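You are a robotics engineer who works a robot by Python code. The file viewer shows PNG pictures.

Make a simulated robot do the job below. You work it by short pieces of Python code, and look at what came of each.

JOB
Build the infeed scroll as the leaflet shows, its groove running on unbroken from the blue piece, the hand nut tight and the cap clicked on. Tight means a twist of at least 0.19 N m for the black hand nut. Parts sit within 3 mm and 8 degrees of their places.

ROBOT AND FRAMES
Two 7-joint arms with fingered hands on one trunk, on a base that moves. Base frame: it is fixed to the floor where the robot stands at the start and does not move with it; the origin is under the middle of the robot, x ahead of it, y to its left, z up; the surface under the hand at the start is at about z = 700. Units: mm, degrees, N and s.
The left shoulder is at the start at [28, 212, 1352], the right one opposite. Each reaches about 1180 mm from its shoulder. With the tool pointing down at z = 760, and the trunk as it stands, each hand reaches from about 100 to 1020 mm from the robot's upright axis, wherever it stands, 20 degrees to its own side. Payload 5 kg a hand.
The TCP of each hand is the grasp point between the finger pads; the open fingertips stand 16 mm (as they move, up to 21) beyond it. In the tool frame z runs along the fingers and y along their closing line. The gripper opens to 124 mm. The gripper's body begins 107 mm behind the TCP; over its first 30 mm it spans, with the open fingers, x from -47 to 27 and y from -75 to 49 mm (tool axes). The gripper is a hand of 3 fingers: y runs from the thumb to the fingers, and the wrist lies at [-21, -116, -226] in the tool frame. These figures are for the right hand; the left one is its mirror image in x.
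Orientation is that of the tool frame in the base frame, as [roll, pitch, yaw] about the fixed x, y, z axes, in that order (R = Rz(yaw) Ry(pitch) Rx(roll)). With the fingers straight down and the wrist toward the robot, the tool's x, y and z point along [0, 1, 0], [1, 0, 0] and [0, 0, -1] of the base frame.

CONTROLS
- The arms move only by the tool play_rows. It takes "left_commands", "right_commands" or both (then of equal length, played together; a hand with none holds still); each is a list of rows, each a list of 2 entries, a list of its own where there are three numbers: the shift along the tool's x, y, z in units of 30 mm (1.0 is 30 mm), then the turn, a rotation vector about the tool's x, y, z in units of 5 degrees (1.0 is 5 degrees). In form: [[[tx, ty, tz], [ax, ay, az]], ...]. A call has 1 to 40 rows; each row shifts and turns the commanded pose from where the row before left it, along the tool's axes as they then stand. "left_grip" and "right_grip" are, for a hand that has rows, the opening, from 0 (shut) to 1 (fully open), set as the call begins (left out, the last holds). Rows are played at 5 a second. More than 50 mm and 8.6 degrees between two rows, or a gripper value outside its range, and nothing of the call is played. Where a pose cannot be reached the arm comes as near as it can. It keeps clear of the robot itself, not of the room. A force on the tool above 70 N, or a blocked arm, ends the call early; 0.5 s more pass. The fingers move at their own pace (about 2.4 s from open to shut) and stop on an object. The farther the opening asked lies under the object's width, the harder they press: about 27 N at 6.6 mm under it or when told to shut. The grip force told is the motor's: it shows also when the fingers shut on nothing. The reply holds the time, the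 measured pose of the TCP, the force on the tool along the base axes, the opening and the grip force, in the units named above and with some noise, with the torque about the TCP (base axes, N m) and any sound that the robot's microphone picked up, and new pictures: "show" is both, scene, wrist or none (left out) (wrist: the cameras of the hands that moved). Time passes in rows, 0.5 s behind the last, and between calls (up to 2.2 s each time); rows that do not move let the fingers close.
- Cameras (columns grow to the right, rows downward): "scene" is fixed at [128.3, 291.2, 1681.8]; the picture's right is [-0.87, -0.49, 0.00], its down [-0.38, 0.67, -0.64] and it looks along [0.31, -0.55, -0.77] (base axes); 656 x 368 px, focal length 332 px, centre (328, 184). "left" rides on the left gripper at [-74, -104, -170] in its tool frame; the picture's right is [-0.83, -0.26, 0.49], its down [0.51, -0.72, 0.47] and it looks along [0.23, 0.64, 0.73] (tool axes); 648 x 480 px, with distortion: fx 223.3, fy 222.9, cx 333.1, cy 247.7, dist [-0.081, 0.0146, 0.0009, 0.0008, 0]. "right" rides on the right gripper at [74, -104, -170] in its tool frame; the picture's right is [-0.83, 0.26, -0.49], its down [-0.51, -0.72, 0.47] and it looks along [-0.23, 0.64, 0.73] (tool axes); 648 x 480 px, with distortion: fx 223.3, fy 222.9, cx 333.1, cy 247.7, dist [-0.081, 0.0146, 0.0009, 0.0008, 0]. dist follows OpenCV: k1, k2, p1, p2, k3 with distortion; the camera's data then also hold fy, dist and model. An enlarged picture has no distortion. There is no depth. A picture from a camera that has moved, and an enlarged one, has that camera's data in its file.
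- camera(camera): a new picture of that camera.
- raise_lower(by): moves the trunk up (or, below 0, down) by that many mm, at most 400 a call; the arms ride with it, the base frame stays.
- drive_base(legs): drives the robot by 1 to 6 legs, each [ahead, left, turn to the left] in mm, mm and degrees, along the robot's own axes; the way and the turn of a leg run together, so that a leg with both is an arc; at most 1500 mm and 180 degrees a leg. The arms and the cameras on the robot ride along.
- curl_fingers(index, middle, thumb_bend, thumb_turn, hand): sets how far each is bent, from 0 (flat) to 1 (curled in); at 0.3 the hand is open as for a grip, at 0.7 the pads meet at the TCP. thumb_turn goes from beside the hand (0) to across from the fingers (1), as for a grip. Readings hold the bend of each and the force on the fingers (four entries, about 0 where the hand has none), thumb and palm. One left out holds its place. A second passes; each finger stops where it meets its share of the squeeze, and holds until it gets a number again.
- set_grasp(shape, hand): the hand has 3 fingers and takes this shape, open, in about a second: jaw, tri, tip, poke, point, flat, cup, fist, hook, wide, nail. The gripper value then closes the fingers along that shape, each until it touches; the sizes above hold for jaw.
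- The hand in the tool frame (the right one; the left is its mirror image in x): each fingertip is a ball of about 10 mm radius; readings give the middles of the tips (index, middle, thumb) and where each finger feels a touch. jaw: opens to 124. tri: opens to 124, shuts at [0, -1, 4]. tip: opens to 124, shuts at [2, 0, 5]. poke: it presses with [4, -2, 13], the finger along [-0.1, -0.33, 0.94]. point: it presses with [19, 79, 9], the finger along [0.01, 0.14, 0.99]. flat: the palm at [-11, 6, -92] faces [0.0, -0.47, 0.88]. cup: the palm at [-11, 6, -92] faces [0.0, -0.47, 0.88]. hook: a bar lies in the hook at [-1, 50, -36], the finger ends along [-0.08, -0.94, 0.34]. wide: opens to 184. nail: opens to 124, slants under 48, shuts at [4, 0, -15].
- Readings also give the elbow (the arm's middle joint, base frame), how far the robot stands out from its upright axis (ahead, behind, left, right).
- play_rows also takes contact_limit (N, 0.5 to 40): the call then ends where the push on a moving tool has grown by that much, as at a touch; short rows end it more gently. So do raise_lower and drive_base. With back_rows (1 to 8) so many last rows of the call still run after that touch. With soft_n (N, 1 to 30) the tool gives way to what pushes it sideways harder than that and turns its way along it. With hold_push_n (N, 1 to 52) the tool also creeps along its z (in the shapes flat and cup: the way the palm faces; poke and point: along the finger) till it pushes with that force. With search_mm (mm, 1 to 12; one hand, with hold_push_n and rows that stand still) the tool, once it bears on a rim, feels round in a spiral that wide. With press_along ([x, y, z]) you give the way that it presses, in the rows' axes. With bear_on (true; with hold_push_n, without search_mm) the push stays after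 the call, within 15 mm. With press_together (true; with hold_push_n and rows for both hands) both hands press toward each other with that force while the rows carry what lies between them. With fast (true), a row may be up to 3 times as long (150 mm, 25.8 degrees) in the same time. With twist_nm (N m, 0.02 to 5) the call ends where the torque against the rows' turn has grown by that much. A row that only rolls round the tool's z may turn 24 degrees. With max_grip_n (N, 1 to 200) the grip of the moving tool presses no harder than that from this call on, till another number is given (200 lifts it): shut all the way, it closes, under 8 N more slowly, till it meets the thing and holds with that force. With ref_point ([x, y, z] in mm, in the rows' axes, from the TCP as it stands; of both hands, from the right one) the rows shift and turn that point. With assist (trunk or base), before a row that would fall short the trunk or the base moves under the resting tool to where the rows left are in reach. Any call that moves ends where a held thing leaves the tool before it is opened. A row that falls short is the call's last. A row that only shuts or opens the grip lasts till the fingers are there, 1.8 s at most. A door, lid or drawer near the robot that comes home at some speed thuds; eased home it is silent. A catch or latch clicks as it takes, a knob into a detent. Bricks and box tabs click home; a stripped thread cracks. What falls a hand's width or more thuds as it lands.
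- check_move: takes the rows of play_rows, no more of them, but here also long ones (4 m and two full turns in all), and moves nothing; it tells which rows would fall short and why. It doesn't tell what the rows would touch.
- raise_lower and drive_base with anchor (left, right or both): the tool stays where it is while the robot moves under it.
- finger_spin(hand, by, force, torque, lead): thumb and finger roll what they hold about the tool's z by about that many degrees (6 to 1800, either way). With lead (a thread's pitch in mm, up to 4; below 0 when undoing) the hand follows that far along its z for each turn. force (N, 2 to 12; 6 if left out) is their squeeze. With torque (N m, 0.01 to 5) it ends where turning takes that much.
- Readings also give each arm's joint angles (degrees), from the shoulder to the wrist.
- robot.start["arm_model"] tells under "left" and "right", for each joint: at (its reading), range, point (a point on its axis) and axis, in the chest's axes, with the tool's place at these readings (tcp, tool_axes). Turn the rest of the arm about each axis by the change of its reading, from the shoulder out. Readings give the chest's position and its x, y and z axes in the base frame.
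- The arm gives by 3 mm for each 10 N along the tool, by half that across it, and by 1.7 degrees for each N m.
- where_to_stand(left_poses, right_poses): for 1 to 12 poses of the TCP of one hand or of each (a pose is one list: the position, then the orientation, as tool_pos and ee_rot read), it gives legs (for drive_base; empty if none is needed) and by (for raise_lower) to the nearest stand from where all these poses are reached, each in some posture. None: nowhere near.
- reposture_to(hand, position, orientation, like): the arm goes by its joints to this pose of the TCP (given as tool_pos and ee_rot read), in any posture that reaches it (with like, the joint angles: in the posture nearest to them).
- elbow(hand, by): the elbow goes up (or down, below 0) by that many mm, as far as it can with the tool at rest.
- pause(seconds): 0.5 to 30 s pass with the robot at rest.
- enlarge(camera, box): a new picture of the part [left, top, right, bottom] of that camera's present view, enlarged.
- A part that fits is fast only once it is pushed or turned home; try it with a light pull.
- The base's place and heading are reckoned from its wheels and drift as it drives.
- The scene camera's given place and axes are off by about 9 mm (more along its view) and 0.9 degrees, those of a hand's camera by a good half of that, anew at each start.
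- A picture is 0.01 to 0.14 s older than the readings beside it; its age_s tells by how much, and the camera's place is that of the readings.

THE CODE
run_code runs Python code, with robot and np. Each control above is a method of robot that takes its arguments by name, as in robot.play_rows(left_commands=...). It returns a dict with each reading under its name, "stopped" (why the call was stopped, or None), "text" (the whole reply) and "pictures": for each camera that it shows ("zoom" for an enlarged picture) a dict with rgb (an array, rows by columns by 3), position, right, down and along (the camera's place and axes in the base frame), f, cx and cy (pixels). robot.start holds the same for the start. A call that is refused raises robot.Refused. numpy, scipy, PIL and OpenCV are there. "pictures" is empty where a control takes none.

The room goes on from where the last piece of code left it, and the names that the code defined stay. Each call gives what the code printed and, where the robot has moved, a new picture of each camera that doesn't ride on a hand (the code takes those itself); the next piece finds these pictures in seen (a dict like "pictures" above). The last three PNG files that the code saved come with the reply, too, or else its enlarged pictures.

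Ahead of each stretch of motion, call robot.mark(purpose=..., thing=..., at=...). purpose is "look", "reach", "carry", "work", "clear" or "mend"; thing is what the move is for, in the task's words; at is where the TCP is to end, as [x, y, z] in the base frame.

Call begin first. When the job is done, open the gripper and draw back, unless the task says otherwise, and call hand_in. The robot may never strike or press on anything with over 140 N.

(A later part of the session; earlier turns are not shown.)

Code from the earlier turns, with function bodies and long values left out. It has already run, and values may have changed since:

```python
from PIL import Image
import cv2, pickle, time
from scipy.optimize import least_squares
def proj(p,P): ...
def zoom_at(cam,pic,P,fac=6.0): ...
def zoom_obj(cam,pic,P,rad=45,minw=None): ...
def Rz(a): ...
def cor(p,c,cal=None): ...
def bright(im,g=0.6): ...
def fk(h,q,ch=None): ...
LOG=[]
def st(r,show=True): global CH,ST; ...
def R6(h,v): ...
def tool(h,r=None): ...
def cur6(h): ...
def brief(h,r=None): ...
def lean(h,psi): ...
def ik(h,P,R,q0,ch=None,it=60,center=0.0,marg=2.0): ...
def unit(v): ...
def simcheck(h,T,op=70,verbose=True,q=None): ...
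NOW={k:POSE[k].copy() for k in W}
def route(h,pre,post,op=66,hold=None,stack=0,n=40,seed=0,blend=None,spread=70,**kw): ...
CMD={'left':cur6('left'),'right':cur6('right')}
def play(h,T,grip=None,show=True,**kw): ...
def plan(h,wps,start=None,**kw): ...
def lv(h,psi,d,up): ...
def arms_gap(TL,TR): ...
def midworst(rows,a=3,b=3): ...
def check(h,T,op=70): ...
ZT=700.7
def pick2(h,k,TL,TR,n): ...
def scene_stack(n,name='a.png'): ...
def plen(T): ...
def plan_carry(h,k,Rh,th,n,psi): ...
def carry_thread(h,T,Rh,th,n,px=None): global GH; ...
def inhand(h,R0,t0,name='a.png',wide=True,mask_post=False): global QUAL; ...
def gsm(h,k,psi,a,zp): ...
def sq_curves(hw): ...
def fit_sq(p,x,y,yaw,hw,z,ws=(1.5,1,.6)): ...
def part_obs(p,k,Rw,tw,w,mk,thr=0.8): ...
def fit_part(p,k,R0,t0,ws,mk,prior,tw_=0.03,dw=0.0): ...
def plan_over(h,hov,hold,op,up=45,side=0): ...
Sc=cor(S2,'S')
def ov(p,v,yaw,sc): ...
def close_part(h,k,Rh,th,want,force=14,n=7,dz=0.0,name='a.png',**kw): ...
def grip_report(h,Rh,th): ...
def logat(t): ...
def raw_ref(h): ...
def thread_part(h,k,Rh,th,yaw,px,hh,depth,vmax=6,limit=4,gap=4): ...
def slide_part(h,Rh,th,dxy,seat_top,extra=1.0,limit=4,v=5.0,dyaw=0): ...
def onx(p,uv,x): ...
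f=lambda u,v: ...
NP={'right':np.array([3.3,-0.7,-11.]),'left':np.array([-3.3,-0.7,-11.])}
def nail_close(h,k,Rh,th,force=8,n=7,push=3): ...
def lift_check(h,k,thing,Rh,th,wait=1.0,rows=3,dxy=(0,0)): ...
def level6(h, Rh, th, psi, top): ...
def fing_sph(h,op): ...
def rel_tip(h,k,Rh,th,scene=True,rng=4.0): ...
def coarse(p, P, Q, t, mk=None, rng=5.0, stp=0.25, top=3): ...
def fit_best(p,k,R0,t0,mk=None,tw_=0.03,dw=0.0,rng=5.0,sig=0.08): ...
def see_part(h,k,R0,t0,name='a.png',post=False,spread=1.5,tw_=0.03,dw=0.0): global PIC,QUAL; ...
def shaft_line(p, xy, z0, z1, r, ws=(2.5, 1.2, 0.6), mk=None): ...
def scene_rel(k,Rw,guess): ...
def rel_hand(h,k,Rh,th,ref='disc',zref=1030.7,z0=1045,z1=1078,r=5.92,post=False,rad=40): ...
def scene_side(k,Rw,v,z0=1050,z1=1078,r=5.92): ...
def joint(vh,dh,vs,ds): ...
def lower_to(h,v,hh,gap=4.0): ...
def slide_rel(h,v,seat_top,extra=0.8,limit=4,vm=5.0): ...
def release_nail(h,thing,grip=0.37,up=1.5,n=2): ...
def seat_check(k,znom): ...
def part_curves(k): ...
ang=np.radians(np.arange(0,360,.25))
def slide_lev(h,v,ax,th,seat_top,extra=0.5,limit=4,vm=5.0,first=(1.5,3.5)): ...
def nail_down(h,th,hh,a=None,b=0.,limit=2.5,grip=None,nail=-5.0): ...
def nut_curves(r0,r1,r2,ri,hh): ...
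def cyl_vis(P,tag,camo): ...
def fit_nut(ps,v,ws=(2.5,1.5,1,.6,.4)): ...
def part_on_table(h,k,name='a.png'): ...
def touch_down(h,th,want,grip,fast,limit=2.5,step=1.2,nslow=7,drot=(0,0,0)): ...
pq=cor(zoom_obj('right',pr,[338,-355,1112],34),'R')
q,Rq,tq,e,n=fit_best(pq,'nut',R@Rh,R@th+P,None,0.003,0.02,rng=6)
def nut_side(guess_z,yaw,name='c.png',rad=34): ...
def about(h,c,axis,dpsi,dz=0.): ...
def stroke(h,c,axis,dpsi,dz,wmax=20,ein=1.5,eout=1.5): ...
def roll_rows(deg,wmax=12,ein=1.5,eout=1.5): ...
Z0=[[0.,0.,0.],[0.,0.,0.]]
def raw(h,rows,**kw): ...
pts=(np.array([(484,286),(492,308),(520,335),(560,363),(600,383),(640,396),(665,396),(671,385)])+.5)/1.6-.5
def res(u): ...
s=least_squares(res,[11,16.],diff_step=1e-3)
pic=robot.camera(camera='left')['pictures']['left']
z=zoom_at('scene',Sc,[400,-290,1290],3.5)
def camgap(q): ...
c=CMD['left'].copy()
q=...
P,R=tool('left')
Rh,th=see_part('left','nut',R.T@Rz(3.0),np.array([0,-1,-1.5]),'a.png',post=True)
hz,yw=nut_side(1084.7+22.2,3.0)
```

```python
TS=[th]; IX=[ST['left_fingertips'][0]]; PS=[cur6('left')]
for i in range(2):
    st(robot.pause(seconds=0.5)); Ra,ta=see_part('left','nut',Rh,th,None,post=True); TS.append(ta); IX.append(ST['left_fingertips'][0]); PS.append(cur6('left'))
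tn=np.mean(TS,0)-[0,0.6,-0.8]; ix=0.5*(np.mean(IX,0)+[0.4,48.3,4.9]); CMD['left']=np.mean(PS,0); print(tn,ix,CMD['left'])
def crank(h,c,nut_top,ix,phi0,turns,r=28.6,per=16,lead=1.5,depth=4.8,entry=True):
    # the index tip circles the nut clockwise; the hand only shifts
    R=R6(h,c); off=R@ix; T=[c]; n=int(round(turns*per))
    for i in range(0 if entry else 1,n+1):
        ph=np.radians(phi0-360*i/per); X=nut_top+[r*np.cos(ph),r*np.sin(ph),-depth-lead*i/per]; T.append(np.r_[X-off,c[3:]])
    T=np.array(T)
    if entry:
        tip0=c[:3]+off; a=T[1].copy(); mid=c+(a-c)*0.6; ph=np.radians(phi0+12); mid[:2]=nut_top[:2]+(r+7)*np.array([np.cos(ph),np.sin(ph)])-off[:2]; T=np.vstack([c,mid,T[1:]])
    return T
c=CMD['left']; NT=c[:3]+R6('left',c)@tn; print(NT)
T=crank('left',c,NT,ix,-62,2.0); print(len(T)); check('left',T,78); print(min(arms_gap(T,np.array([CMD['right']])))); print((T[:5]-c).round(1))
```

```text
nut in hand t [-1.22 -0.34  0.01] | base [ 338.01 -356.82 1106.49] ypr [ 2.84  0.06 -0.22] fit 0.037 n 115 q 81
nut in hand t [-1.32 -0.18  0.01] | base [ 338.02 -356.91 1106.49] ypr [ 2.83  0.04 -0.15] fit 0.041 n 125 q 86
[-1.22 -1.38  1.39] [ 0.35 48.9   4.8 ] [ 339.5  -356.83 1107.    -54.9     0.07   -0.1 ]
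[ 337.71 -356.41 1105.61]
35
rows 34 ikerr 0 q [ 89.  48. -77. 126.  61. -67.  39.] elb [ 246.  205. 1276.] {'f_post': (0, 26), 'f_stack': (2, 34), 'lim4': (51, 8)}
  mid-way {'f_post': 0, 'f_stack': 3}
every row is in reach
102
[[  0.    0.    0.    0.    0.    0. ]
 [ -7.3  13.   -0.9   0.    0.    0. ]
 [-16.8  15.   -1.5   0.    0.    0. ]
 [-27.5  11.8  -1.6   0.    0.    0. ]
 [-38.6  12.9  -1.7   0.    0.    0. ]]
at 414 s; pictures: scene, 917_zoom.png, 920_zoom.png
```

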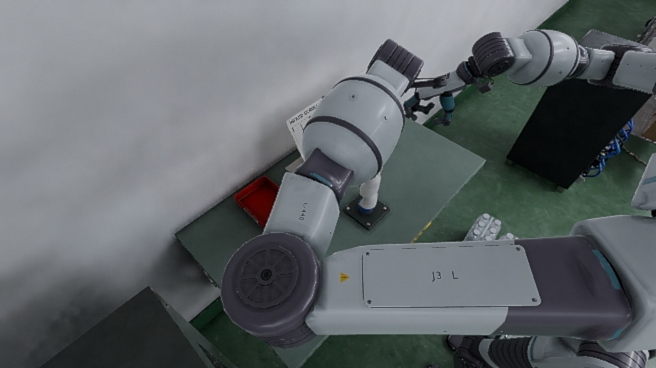

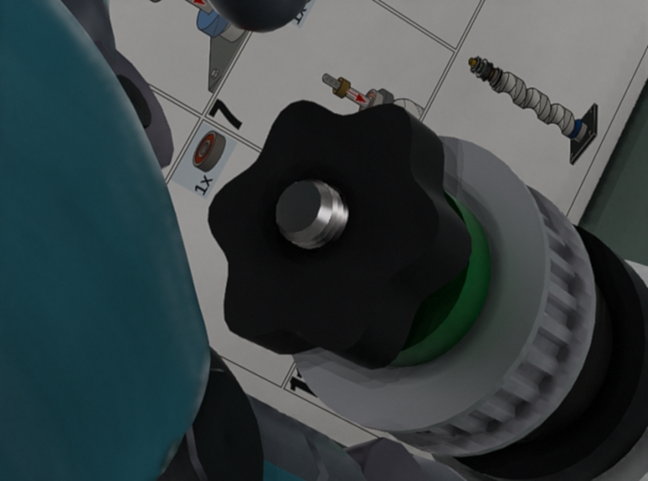

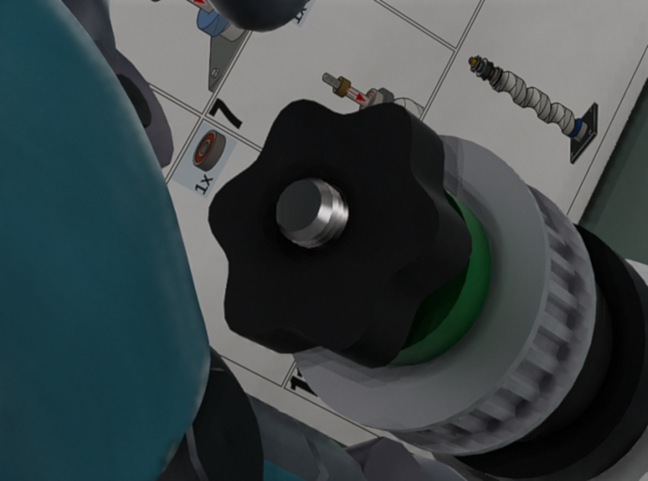

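```python
robot.mark(purpose='work',thing='black hand nut',at=T[-1][:3].tolist())
r=play('left',T); assert not r['stopped']
hz,yw=nut_side(1084.7+20,None)
```

```text
left t 421.7 stop None pose [ 323.8 -344.  1101.3  -54.9    0.1    0. ] F [-0.6, 0.7, -0.3] Tq [0.02, -0.04, -0.02] open 76.2 grip 0.1
   tips [[0.3, 49.5, 4.7], [11.8, -4.7, -57.1], [0.3, -50.2, 3.0]] ff [0.1, 0.0, 0.1, 0.0, 0.1, 0.1] q [88.5, 47.5, -76.9, 126.1, 60.9, -67.8, 39.2] elb [245.5, 202.7, 1272.8] chest [-233.0, -236.2, 1357.9]
   >> left joints allow a turn about the tool's z of: [210.0, -120.0]
   >> stops so far: 1
nut top over washer 21.50 across 0.34 yaw 15.2 tilt [0.1 0. ] q 136 77
at 422 s; pictures: scene, c.png
```

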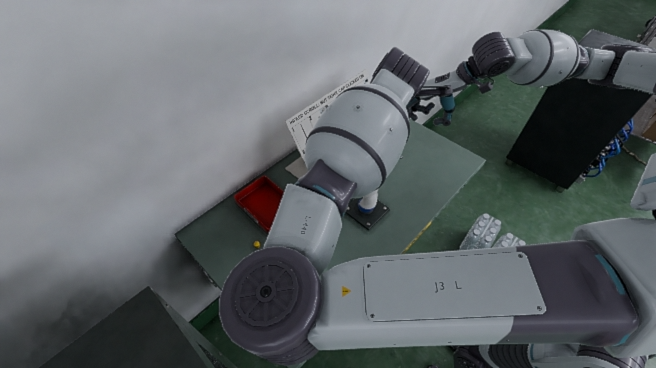

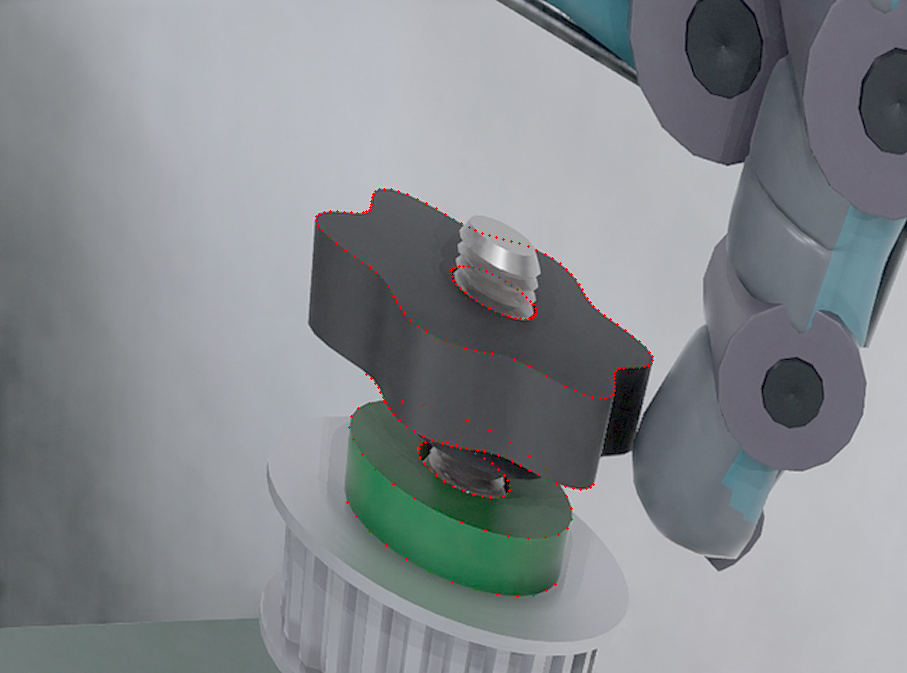

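```python
def crank2(h,c,axis,top_z,ix,phi0,turns,r0,r,per=16,lead=1.5,depth=5.0):
    off=R6(h,c)@ix; T=[c]; n=int(round(turns*per)); z0=(c[:3]+off)[2]
    for i in range(1,n+1):
        f_=min(1,i/3); ph=np.radians(phi0-360*i/per); rr=r0+(r-r0)*f_; z=z0+(top_z-depth-z0)*f_-lead*i/per
        T.append(np.r_[np.r_[axis+rr*np.array([np.cos(ph),np.sin(ph)]),z]-off,c[3:]])
    return np.array(T)
c=T[-1].copy(); CMD['left']=c.copy()
T=crank2('left',c,NT[:2],NT[2]-0.7,ix,-62,2.0,28.6,25.1); simcheck('left',T,78)
r=play('left',T); assert not r['stopped']
hz,yw=nut_side(1084.7+18.5,None)
```

```text
rows 32 ikerr 0 q [ 88.  48. -77. 127.  61. -68.  39.] elb [ 243.  208. 1274.] {'f_post': (-2, 25), 'f_stack': (2, 0), 'lim4': (54, 6)}
left t 428.4 stop None pose [ 322.8 -341.2 1099.5  -54.8    0.1   -0. ] F [1.9, -1.2, -0.6] Tq [0.02, 0.01, 0.06] open 78.1 grip 0.0
   tips [[-0.9, 50.7, 5.1], [11.8, -4.7, -57.1], [0.3, -50.2, 3.0]] ff [2.6, 0.0, 0.0, 0.1, 0.0, 0.0] q [88.9, 48.0, -77.5, 126.6, 60.8, -67.5, 39.5] elb [244.1, 206.4, 1275.8] chest [-233.0, -235.6, 1357.5]
   >> left_touch: [[-0.1, 42.1, 5.0], -, -]
   >> left joints allow a turn about the tool's z of: [210.0, -120.0]
   >> stops so far: 1
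nut top over washer 19.52 across 0.32 yaw 25.4 tilt [0.1 0. ] q 113 64
at 428 s; pictures: scene, c.png
```

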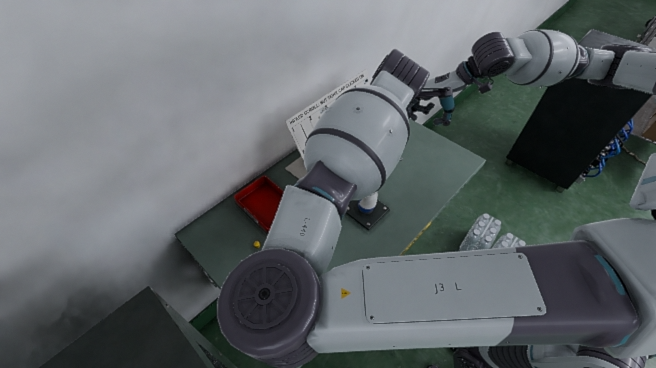

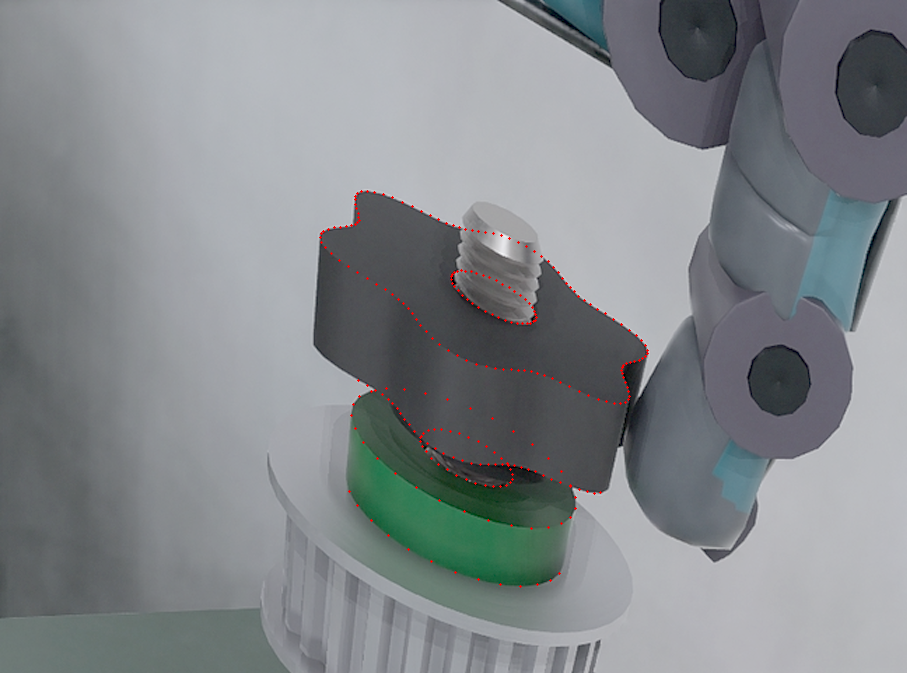

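```python
c=T[-1].copy(); CMD['left']=c.copy()
T=crank2('left',c,NT[:2],NT[2]-2.7,ix,-62,2.5,25.1,24.0,lead=1.2,depth=4.8); simcheck('left',T,78)
r=play('left',T); assert not r['stopped']
hz,yw=nut_side(1084.7+16.6,None)
```

```text
rows 40 ikerr 0 q [ 88.  55. -77. 132.  62. -66.  39.] elb [ 215.  252. 1281.] {'f_post': (-5, 40), 'f_stack': (0, 30), 'lim4': (55, 6)}
left t 436.9 stop None pose [ 296.7 -294.6 1097.8  -55.1    0.2   -0.1] F [-5.2, 1.9, 1.6] Tq [-0.08, -0.06, -0.11] open 72.7 grip 0.0
   tips [[0.0, 44.0, 4.5], [11.8, -4.7, -57.1], [0.3, -50.2, 3.0]] ff [5.7, 0.0, 0.0, 0.0, 0.1, 0.0] q [87.7, 54.5, -76.9, 132.1, 61.6, -66.2, 38.7] elb [215.9, 249.6, 1281.1] chest [-233.2, -235.5, 1358.1]
   >> left_touch: [[-1.0, 56.2, -1.0], -, -]
   >> left joints allow a turn about the tool's z of: [210.0, -120.0]
   >> stops so far: 1
nut top over washer 17.22 across 0.36 yaw 14.9 tilt [-0. -0.] q 110 49
at 437 s; pictures: scene, c.png
```

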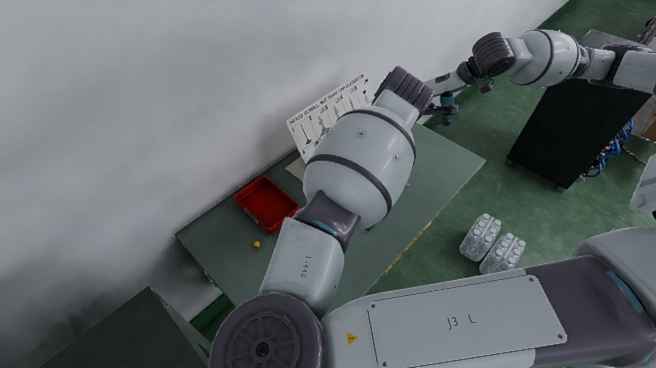

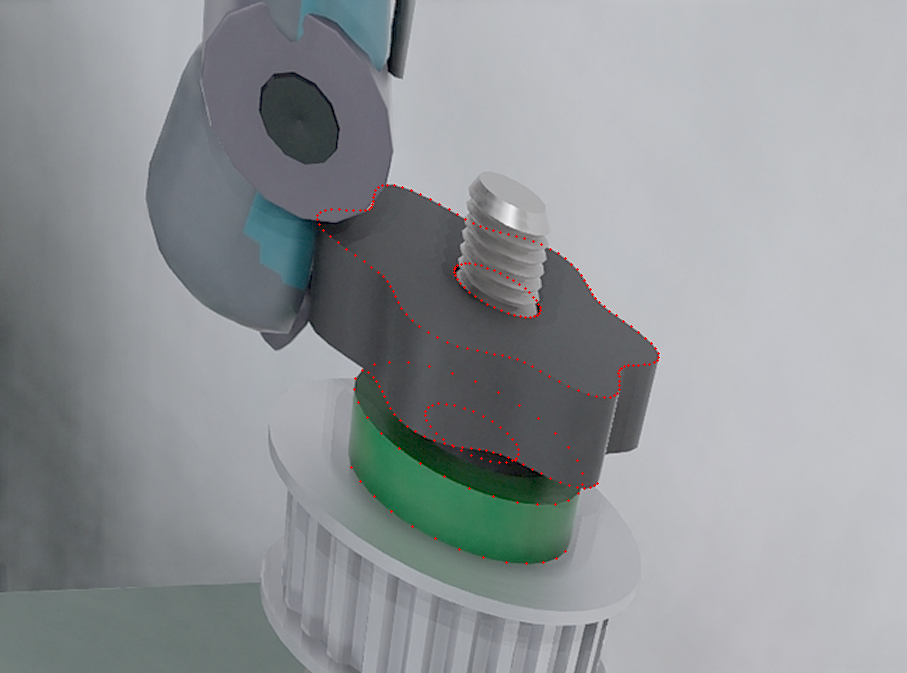

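```python
c=T[-1].copy(); CMD['left']=c.copy()
T=crank2('left',c,NT[:2],NT[2]-5.0,ix,-62-180,1.5,24.0,24.2,lead=0.8,depth=4.8)
e=T[-1].copy(); e[:3]=np.r_[NT[:2],NT[2]-6.2]-R6('left',e)@[0,-0.8,-0.8]
T=np.vstack([T,T[-1]+(e-T[-1])*0.45,T[-1]+(e-T[-1])*0.85,e])
r=play('left',T); assert not r['stopped']
hz,yw=nut_side(1084.7+16.2,None)
P,R=tool('left'); Rh,th=see_part('left','nut',R.T@Rz(yw),np.array([0,-.5,-1.]),'a.png',post=True)
```

```text
left t 442.8 stop None pose [ 338.3 -357.5 1096.5  -54.9    0.2    0.1] F [-0.4, -0.6, -0.6] Tq [-0.04, -0.03, 0.0] open 76.9 grip 0.1
   tips [[-0.3, 48.9, 5.8], [11.8, -4.7, -57.1], [0.3, -50.2, 3.0]] ff [0.1, 0.0, 0.0, 0.1, 0.0, 0.0] q [88.8, 45.5, -77.7, 123.1, 60.7, -67.1, 38.4] elb [254.2, 186.7, 1273.9] chest [-232.7, -235.9, 1358.2]
   >> left joints allow a turn about the tool's z of: [210.0, -130.0]
   >> stops so far: 1
nut top over washer 17.16 across 0.29 yaw 6.4 tilt [0.  0.1] q 126 52
nut in hand t [ 1.05 -0.81 -5.79] | base [ 338.71 -356.23 1102.29] ypr [ 6.69 -0.13  0.19] fit 0.030 n 91 q 67
at 443 s; pictures: scene, c.png, a.png
```

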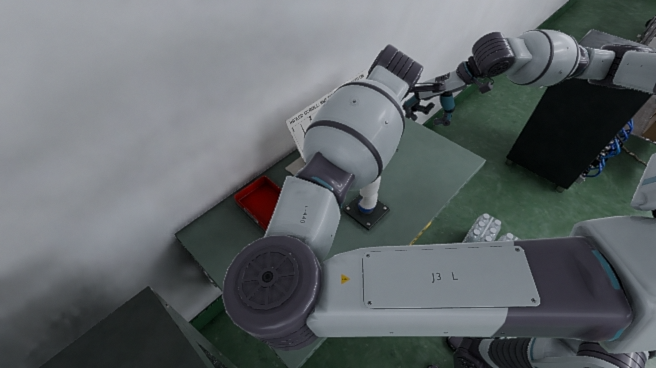

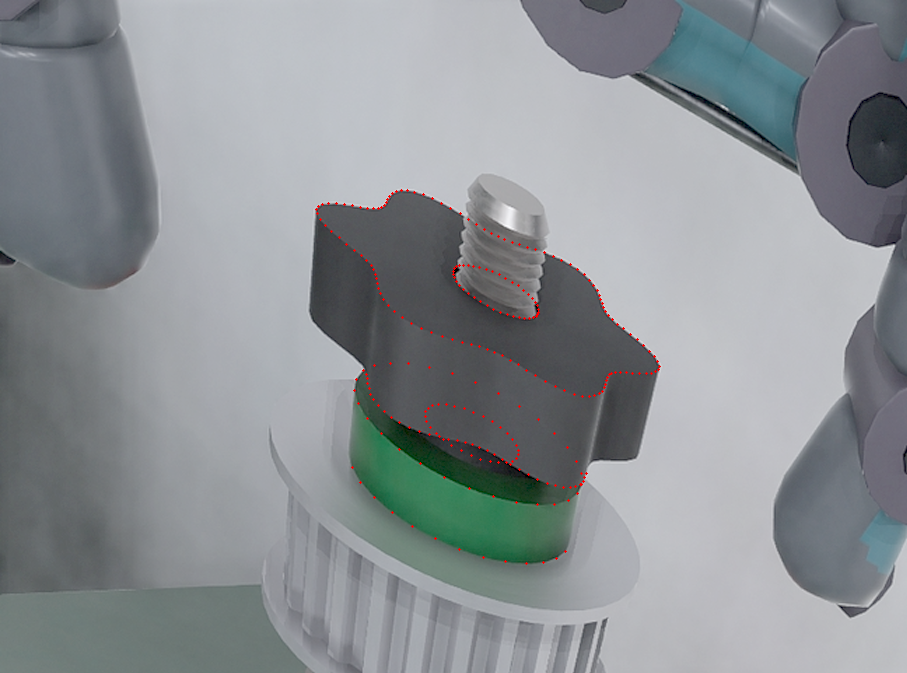

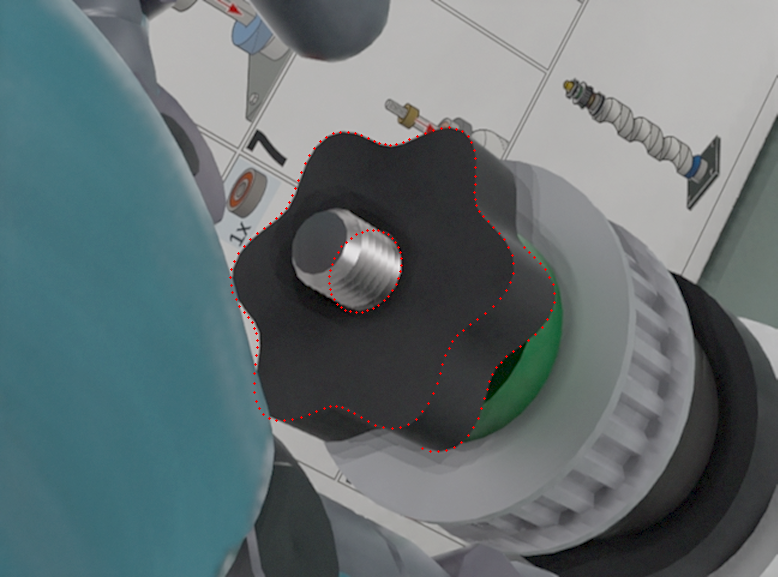

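```python
c=CMD['left'].copy(); P,R=tool('left'); d=R@(th*[0.5,0.5,0]); e=c+[d[0],d[1],3.2,59,-c[4],-c[5]]
T=plan('left',[e],ein=1,eout=1.5); simcheck('left',T,50); print(min(arms_gap(T,np.array([CMD['right']]))))
r=play('left',T,grip=0.42); assert not r['stopped']
r=raw('left',[Z0,Z0,Z0]+[[[0.,0.,0.],[0.,0.,0.65]]]*36,left_grip=0.,max_grip_n=16,twist_nm=0.24)
hz,yw=nut_side(1084.7+17,None)
```

```text
rows 9 ikerr 0 q [  88.   33.  -78.  124.   45. -109.   98.] elb [ 290.   88. 1254.] {'f_post': (14, 0), 'f_stack': (0, 1), 'lim6': (31, 9)}
86
left t 445.0 stop None pose [ 338.3 -356.5 1100.     3.9   -0.2    0.1] F [-0.1, 0.8, -0.4] Tq [0.01, 0.01, 0.01] open 53.0 grip 0.1
   tips [[-0.2, 36.2, 4.8], [11.8, -4.7, -57.1], [0.2, -37.4, 3.2]] ff [0.1, 0.0, 0.0, 0.0, 0.0, 0.0] q [92.2, 32.9, -81.8, 124.3, 46.9, -106.6, 100.4] elb [293.9, 86.2, 1275.5] chest [-233.1, -234.9, 1357.5]
   >> left joints allow a turn about the tool's z of: [270.0, -70.0]
   >> stops so far: 1
left t 448.5 stop stopped in row 7 (left hand): the torque grew by the amount asked; the commanded pose is now the measured one pose [ 338.2 -357.  1100.9   -4.7   -0.2   -0.1] F [0.3, 2.0, 0.6] Tq [0.02, -0.04, 0.21] open 29.7 grip 15.7
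   tips [[-0.1, 23.5, 5.5], [12.0, -1.8, -71.2], [-3.1, -26.2, 2.6]] ff [15.3, 0.1, 0.0, 0.0, 14.6, 0.0] q [92.1, 35.4, -81.8, 125.6, 46.3, -100.6, 92.6] elb [285.8, 112.4, 1277.0] chest [-233.1, -235.4, 1357.5]
   >> left_touch: [[-2.2, 18.1, 4.7], -, [-1.2, -17.8, 3.1]]
   >> left joints allow a turn about the tool's z of: [260.0, -80.0]
   >> stops so far: 1
   >> stopped in row 7 (left hand): the torque grew by the amount asked; the commanded pose is now the measured one
nut top over washer 17.42 across 0.12 yaw 4.0 tilt [ 0. -0.] q 78 40
at 448 s; pictures: scene, c.png
```

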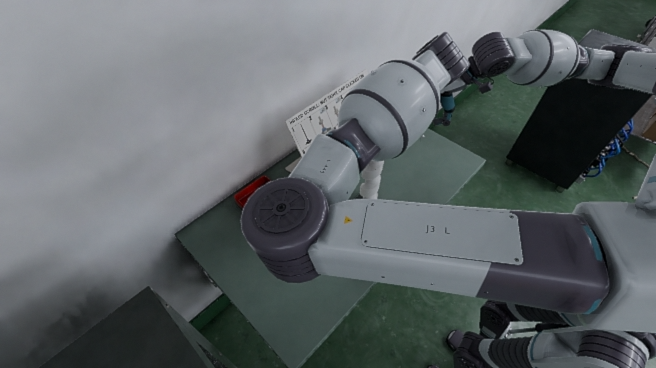

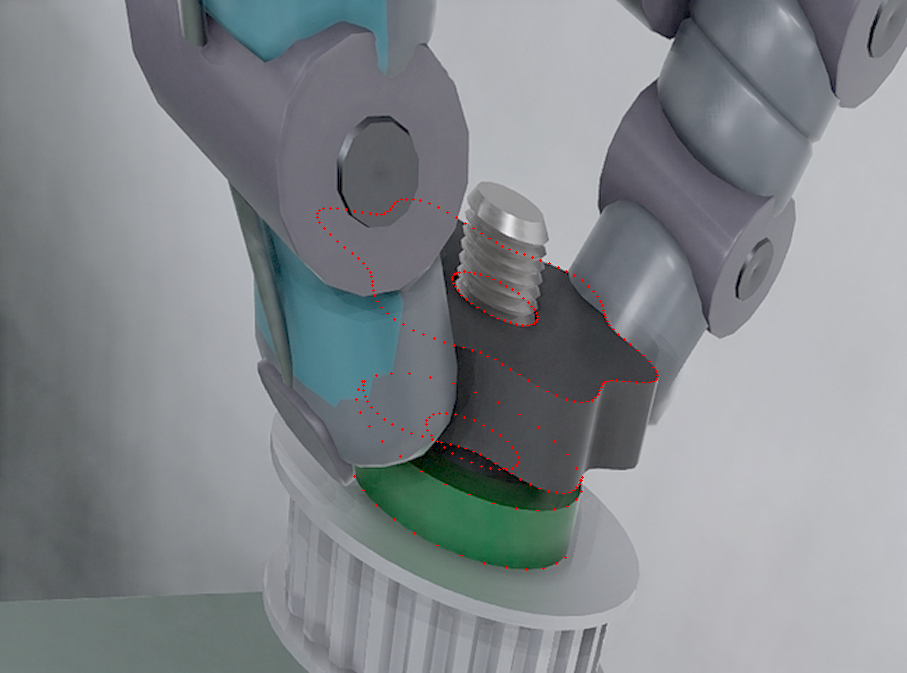

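```python
r=st(robot.pause(seconds=1.0)); brief('left'); print(r['text'])
print([ (l['time_s'],l['left_torque'],l['left_force']) for l in LOG[-10:]])
```

```text
left t 449.5 stop None pose [ 338.3 -357.1 1100.9   -4.7   -0.2   -0.1] F [0.7, -0.5, -0.5] Tq [0.03, -0.02, 0.23] open 29.9 grip 15.8
   tips [[-0.1, 23.5, 5.5], [12.0, -1.8, -71.2], [-2.0, -26.3, 3.5]] ff [14.9, 0.0, 0.0, 0.0, 14.9, 0.1] q [92.1, 35.4, -81.8, 125.6, 46.2, -100.7, 92.7] elb [285.8, 112.4, 1277.0] chest [-233.0, -235.2, 1357.5]
   >> left_mean force: [0.06, 0.26, 0.27]
   >> left_touch: [[-2.4, 17.5, 4.8], -, [-1.2, -19.4, 3.2]]
   >> right_mean force: [0.21, -0.11, -0.07]
   >> stops so far: 1
time_s: 449.5
left_tool_pos: [338.3, -357.1, 1100.9]
left_ee_rot: [179.9, -0.2, 85.3]
left_force: [0.7, -0.5, -0.5]
left_mean force: [0.06, 0.26, 0.27]
left_torque: [0.03, -0.02, 0.23]
left_opening: 29.9
left_grip_force: 15.8
left_shape: tip
left_bend: [0.6, 1.0, 0.59, 1.0]
left_finger forces: [14.9, 0.0, 0.0, 0.0, 14.9, 0.1]
left_fingertips: [[-0.1, 23.5, 5.5], [12.0, -1.8, -71.2], [-2.0, -26.3, 3.5]]
left_touch: [[-2.4, 17.5, 4.8], -, [-1.2, -19.4, 3.2]]
left_joint angles: [92.1, 35.4, -81.8, 125.6, 46.2, -100.7, 92.7]
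left_elbow: [285.8, 112.4, 1277.0]
right_tool_pos: [251.1, -529.3, 1008.6]
right_ee_rot: [179.9, -4.3, 99.6]
right_force: [-0.1, -0.3, 0.2]
right_mean force: [0.21, -0.11, -0.07]
right_torque: [0.0, 0.01, 0.01]
right_opening: 46.0
right_grip_force: 0.1
right_shape: nail
right_bend: [0.65, 0.93, 0.45, 1.0]
right_finger forces: [0.1, 0.0, 0.1, 0.0, 0.1, 0.0]
right_fingertips: [[3.4, 32.5, -16.2], [-13.3, -4.2, -58.1], [2.3, -34.1, -15.6]]
right_joint angles: [48.4, 57.9, -44.1, 131.1, 48.9, -71.1, 37.9]
right_elbow: [-184.1, -871.6, 1140.9]
trunk travel left (down, up): [-535.0, 28.0]
robot x, y, heading: [-236.9, -232.1, -14.0]
stands out: [650.0, 260.0, 539.0, 695.0]
chest position: [-233.0, -235.2, 1357.5]
chest axes: [[0.9446, -0.2346, -0.2298], [0.241, 0.9705, 0.0], [0.223, -0.0554, 0.9732]]
stops so far: 1
[(413.5, [-0.01, 0.01, 0.0], [-0.8, 0.5, -1.0]), (414.0, [-0.02, -0.02, 0.01], [0.3, -0.8, 0.0]), (414.5, [0.02, 0.0, 0.01], [0.4, 0.1, 0.0]), (421.7, [0.02, -0.04, -0.02], [-0.6, 0.7, -0.3]), (428.4, [0.02, 0.01, 0.06], [1.9, -1.2, -0.6]), (436.9, [-0.08, -0.06, -0.11], [-5.2, 1.9, 1.6]), (442.8, [-0.04, -0.03, 0.0], [-0.4, -0.6, -0.6]), (445.0, [0.01, 0.01, 0.01], [-0.1, 0.8, -0.4]), (448.5, [0.02, -0.04, 0.21], [0.3, 2.0, 0.6]), (449.5, [0.03, -0.02, 0.23], [0.7, -0.5, -0.5])]
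at 449 s; pictures: scene
```

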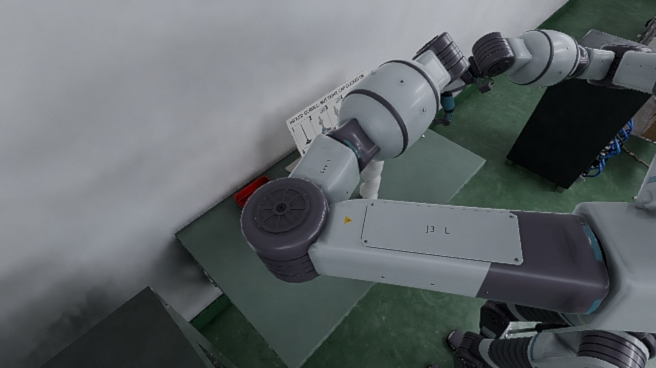

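```python
print(nut_side(1102,4.0))
pr=cor(robot.camera(camera='right')['pictures']['right'],'R'); pq=cor(zoom_obj('right',pr,[338,-355,1088],22),'R')
Image.fromarray(bright(pq['rgb'],.5)).save('a.png')
print(pq['position'])
```

```text
nut top over washer 17.35 across 0.15 yaw 3.8 tilt [0.  0.1] q 82 43
(np.float64(17.34851234035682), np.float64(3.8390797982763987))
[ 143.31 -485.69 1186.8 ]
at 449 s; pictures: c.png, a.png
```

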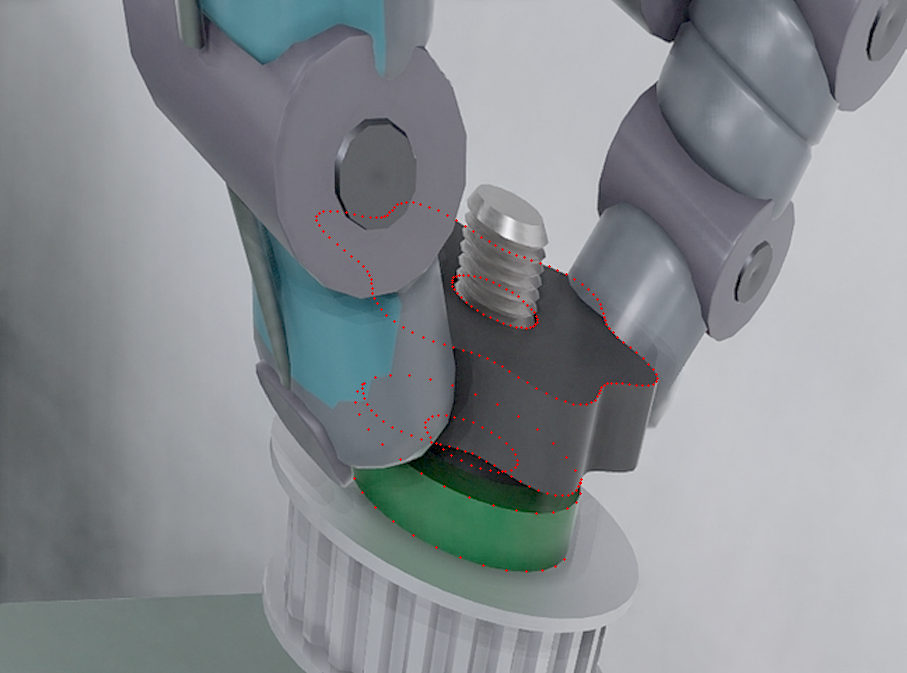

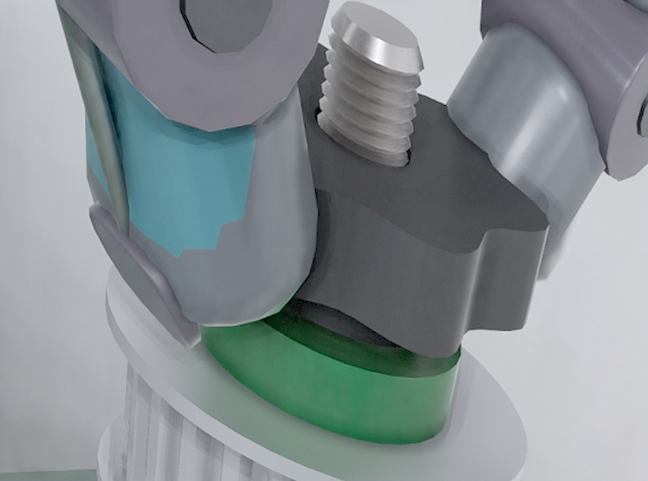

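```python
robot.mark(purpose='work',thing='black hand nut',at=[338.2,-357.0,1100.9])
r=raw('left',[[[0,0,0],[0,0,0.2]]]*6,twist_nm=0.09)
print(nut_side(1102,3.0))
```

```text
left t 451.5 stop stopped in row 5 (left hand): the torque grew by the amount asked; the commanded pose is now the measured one pose [ 338.4 -357.3 1100.8   -7.8   -0.5   -0.2] F [0.4, 0.4, 0.4] Tq [-0.02, 0.03, 0.35] open 30.3 grip 15.6
   tips [[-1.0, 23.3, 4.0], [12.0, -1.8, -71.2], [-0.8, -26.5, 3.1]] ff [15.9, 0.0, 0.0, 0.0, 15.6, 0.1] q [92.1, 36.1, -81.7, 125.8, 46.2, -98.6, 89.6] elb [288.4, 110.7, 1277.4] chest [-233.0, -235.3, 1357.5]
   >> left_touch: [[-2.9, 17.1, 5.0], -, [-0.3, -18.5, 3.9]]
   >> left joints allow a turn about the tool's z of: [250.0, -80.0]
   >> stops so far: 1
   >> stopped in row 5 (left hand): the torque grew by the amount asked; the commanded pose is now the measured one
nut top over washer 17.17 across 0.28 yaw 59.1 tilt [0.  0.1] q 89 52
(np.float64(17.166076936222453), np.float64(-0.8762086070220579))
at 451 s; pictures: scene, c.png
```

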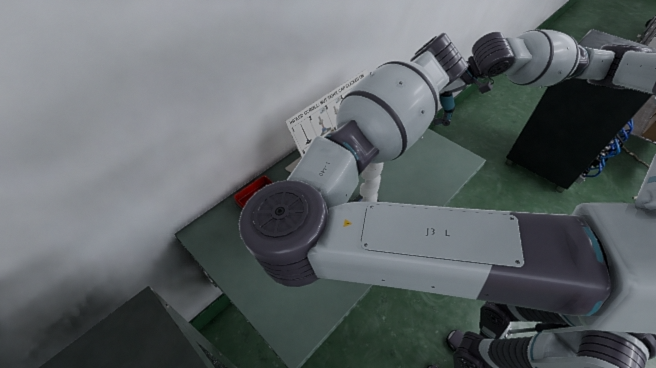

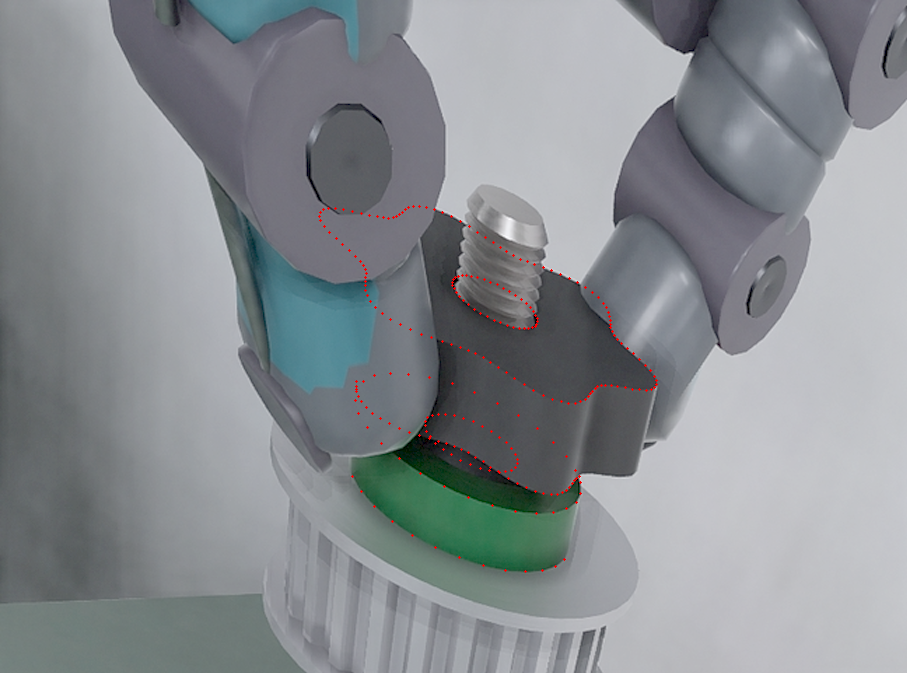

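```python
c=CMD['left']; print(c, lean('left',c[3]))
for psi in (0,-15,-30):
    g=gsm('left','cap',psi,0,72); print(psi,g)
    T=route('left',[c+lv('left',c[3],60,30)],[g+[0,0,70,0,0,0],g],op=56,n=24,spread=50)
    print(len(T)); 
    try: check('left',T,56)
    except AssertionError: print('no')
    globals()['Tc%d'%abs(psi)]=T
```

```text
[ 338.4 -357.3 1100.8   -7.8   -0.5   -0.2] [0.14 0.99 0.  ]
0 [594 -55 775   0   0   0]
route cost 17.2 [0.  0.  0.  0.5]
17
rows 16 ikerr 0 q [ 72.  52. -88.  84.  34. -47.  71.] elb [ 190.  246. 1188.] {'f_post': (17, 0), 'f_table': (58, 16), 'f_stack': (3, 0), 'f_tray': (53, 16)}
  mid-way {'f_stack': 42}
every row is in reach
-15 [593 -55 775 -15   0   0]
route cost 17.2 [0.  0.  0.  0.5]
17
rows 16 ikerr 0 q [ 73.  54. -89.  82.  43. -36.  52.] elb [ 186.  255. 1197.] {'f_post': (17, 0), 'f_table': (58, 16), 'f_stack': (3, 0), 'f_tray': (52, 16)}
  mid-way {'f_stack': 42}
every row is in reach
-30 [593 -55 775 -30   0   0]
route cost 17.2 [0.  0.  0.  0.5]
17
rows 16 ikerr 0 q [ 75.  54. -91.  79.  62. -28.  23.] elb [ 189.  256. 1206.] {'f_post': (17, 0), 'f_table': (58, 16), 'f_stack': (3, 0), 'f_tray': (44, 16)}
  mid-way {'f_stack': 43}
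every row is in reach
at 451 s; pictures: scene
```

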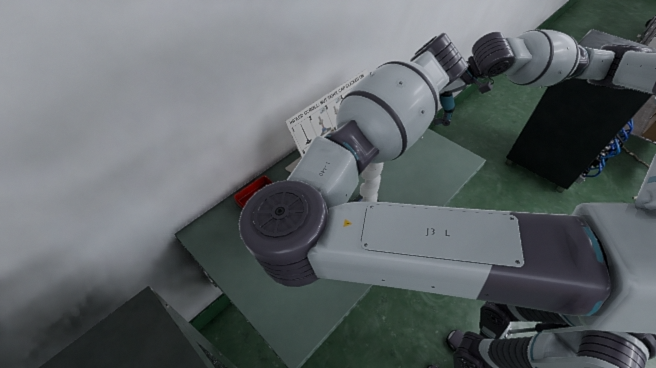

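```python
c=CMD['left']
robot.mark(purpose='clear',thing='black hand nut',at=c[:3].tolist())
r=st(robot.set_grasp(shape='nail',hand='left')); brief('left')
print(nut_side(1102,-1.0))
c=CMD['left']=cur6('left')
g=np.r_[0,0,ZT+21,0,0,0]; g[:2]=NOW['cap'][:2]-(R6('left',g)@NP['left'])[:2]; print(g)
T=route('left',[c+lv('left',c[3],60,25)],[g+[0,0,75,0,0,0],g],op=56,n=24,spread=50); check('left',T,56); print(T.round(0))
```

```text
left t 452.4 stop None pose [ 338.4 -357.3 1100.8   -8.2   -0.4   -0.1] F [0.6, -0.2, 0.0] Tq [0.03, 0.03, 0.0] open 111.2 grip 0.1
   tips [[0.2, 68.1, 4.6], [13.0, -4.0, -57.7], [0.6, -70.8, 3.1]] ff [0.0, 0.0, 0.0, 0.0, 0.0, 0.0] q [92.1, 36.2, -81.7, 125.9, 46.2, -98.2, 89.1] elb [288.2, 113.8, 1279.2] chest [-232.9, -235.2, 1357.5]
   >> stops so far: 1
nut top over washer 17.01 across 0.32 yaw 59.1 tilt [-0.   0.1] q 122 54
(np.float64(17.008737523057107), np.float64(-0.904579364196802))
[595.  -50.8 721.7   0.    0.    0. ]
route cost 18.2 [0.  0.  0.  0.5]
rows 17 ikerr 0 q [ 69.  49. -89.  78.  31. -42.  73.] elb [ 192.  228. 1165.] {'post': (69, 7), 'stack': (69, 8), 'f_post': (17, 0), 'f_table': (5, 17), 'f_stack': (3, 0), 'f_tray': (46, 16), 'f_cap': (18, 17)}
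  mid-way {'f_stack': 39}
every row is in reach
[[ 338. -357. 1101.   -8.   -0.   -0.]
 [ 340. -348. 1105.   -8.   -0.   -0.]
 [ 344. -319. 1117.   -8.   -0.   -0.]
 [ 361. -284. 1107.   -8.   -0.   -0.]
 [ 383. -262. 1079.   -7.   -0.   -0.]
 [ 404. -241. 1050.   -6.   -0.   -0.]
 [ 426. -219. 1021.   -6.   -0.   -0.]
 [ 448. -198.  992.   -5.   -0.   -0.]
 [ 469. -176.  963.   -4.   -0.   -0.]
 [ 491. -154.  935.   -3.   -0.   -0.]
 [ 513. -133.  906.   -3.   -0.   -0.]
 [ 534. -111.  877.   -2.   -0.   -0.]
 [ 556.  -90.  848.   -1.   -0.   -0.]
 [ 578.  -68.  820.   -1.   -0.   -0.]
 [ 593.  -52.  785.   -0.   -0.   -0.]
 [ 595.  -51.  750.    0.    0.    0.]
 [ 595.  -51.  729.    0.    0.    0.]
 [ 595.  -51.  722.    0.    0.    0.]]
at 453 s; pictures: scene, c.png
```

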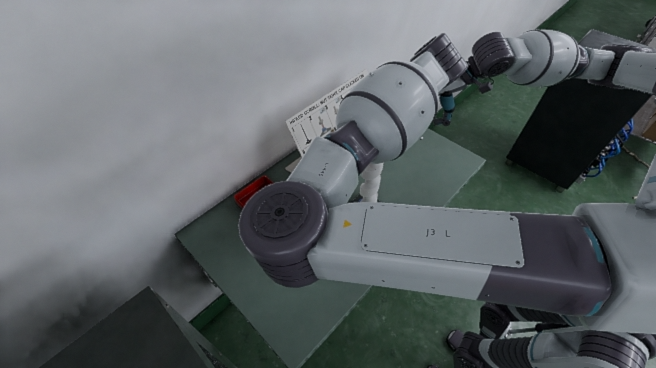

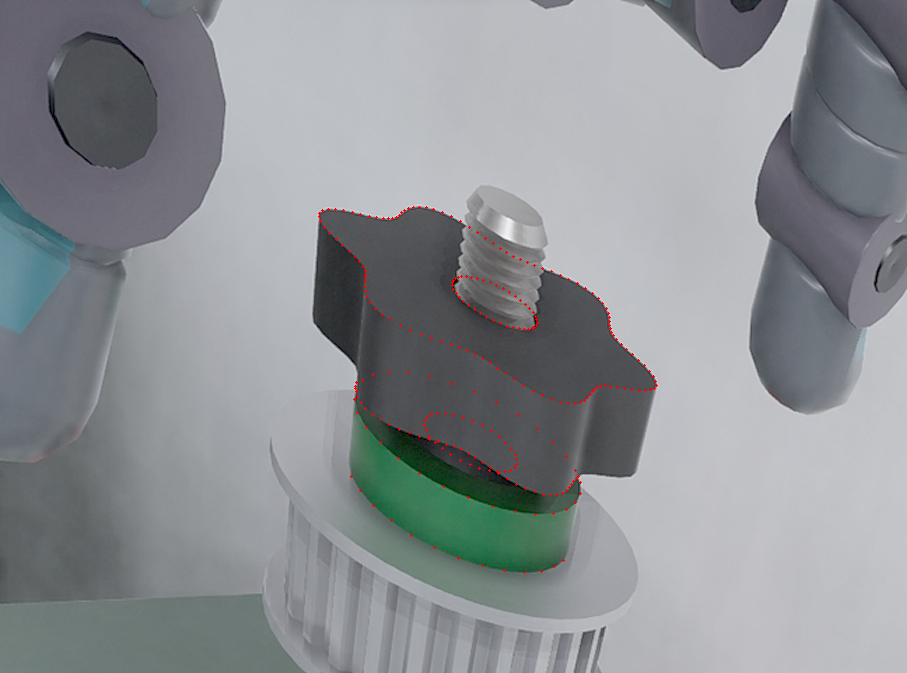

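```python
robot.mark(purpose='reach',thing='yellow cap',at=g[:3].tolist())
r=play('left',T,grip=30/124)
Rh,th=part_on_table('left','cap')
pl=cor(robot.camera(camera='left')['pictures']['left'],'L'); pq=zoom_obj('left',pl,[*NOW['cap'][:2],ZT+8],22)
Image.fromarray(bright(pq['rgb'],.7)).save('b.png')
```

```text
left t 456.7 stop None pose [595.5 -50.7 722.5  -0.3  -0.4  -0.2] F [0.2, 0.0, 0.5] Tq [-0.02, 0.0, -0.03] open 30.8 grip 0.0
   tips [[-4.7, 25.5, -15.3], [13.4, -4.1, -58.2], [-2.9, -25.4, -15.2]] ff [0.1, 0.1, 0.0, 0.1, 0.0, 0.0] q [69.5, 49.6, -88.8, 78.4, 31.0, -42.6, 72.9] elb [191.9, 225.8, 1163.7] chest [-232.9, -235.2, 1357.2]
   >> left joints allow a turn about the tool's z of: [30.0, -130.0]
   >> stops so far: 1
cap in hand t [-2.37 -1.49  7.49] | base [594.02 -53.01 714.99] ypr [0.   0.11 0.12] fit 0.019 n 74 q 65
   off by [0.02 1.79 0.29]
at 457 s; pictures: scene, a.png, b.png
```

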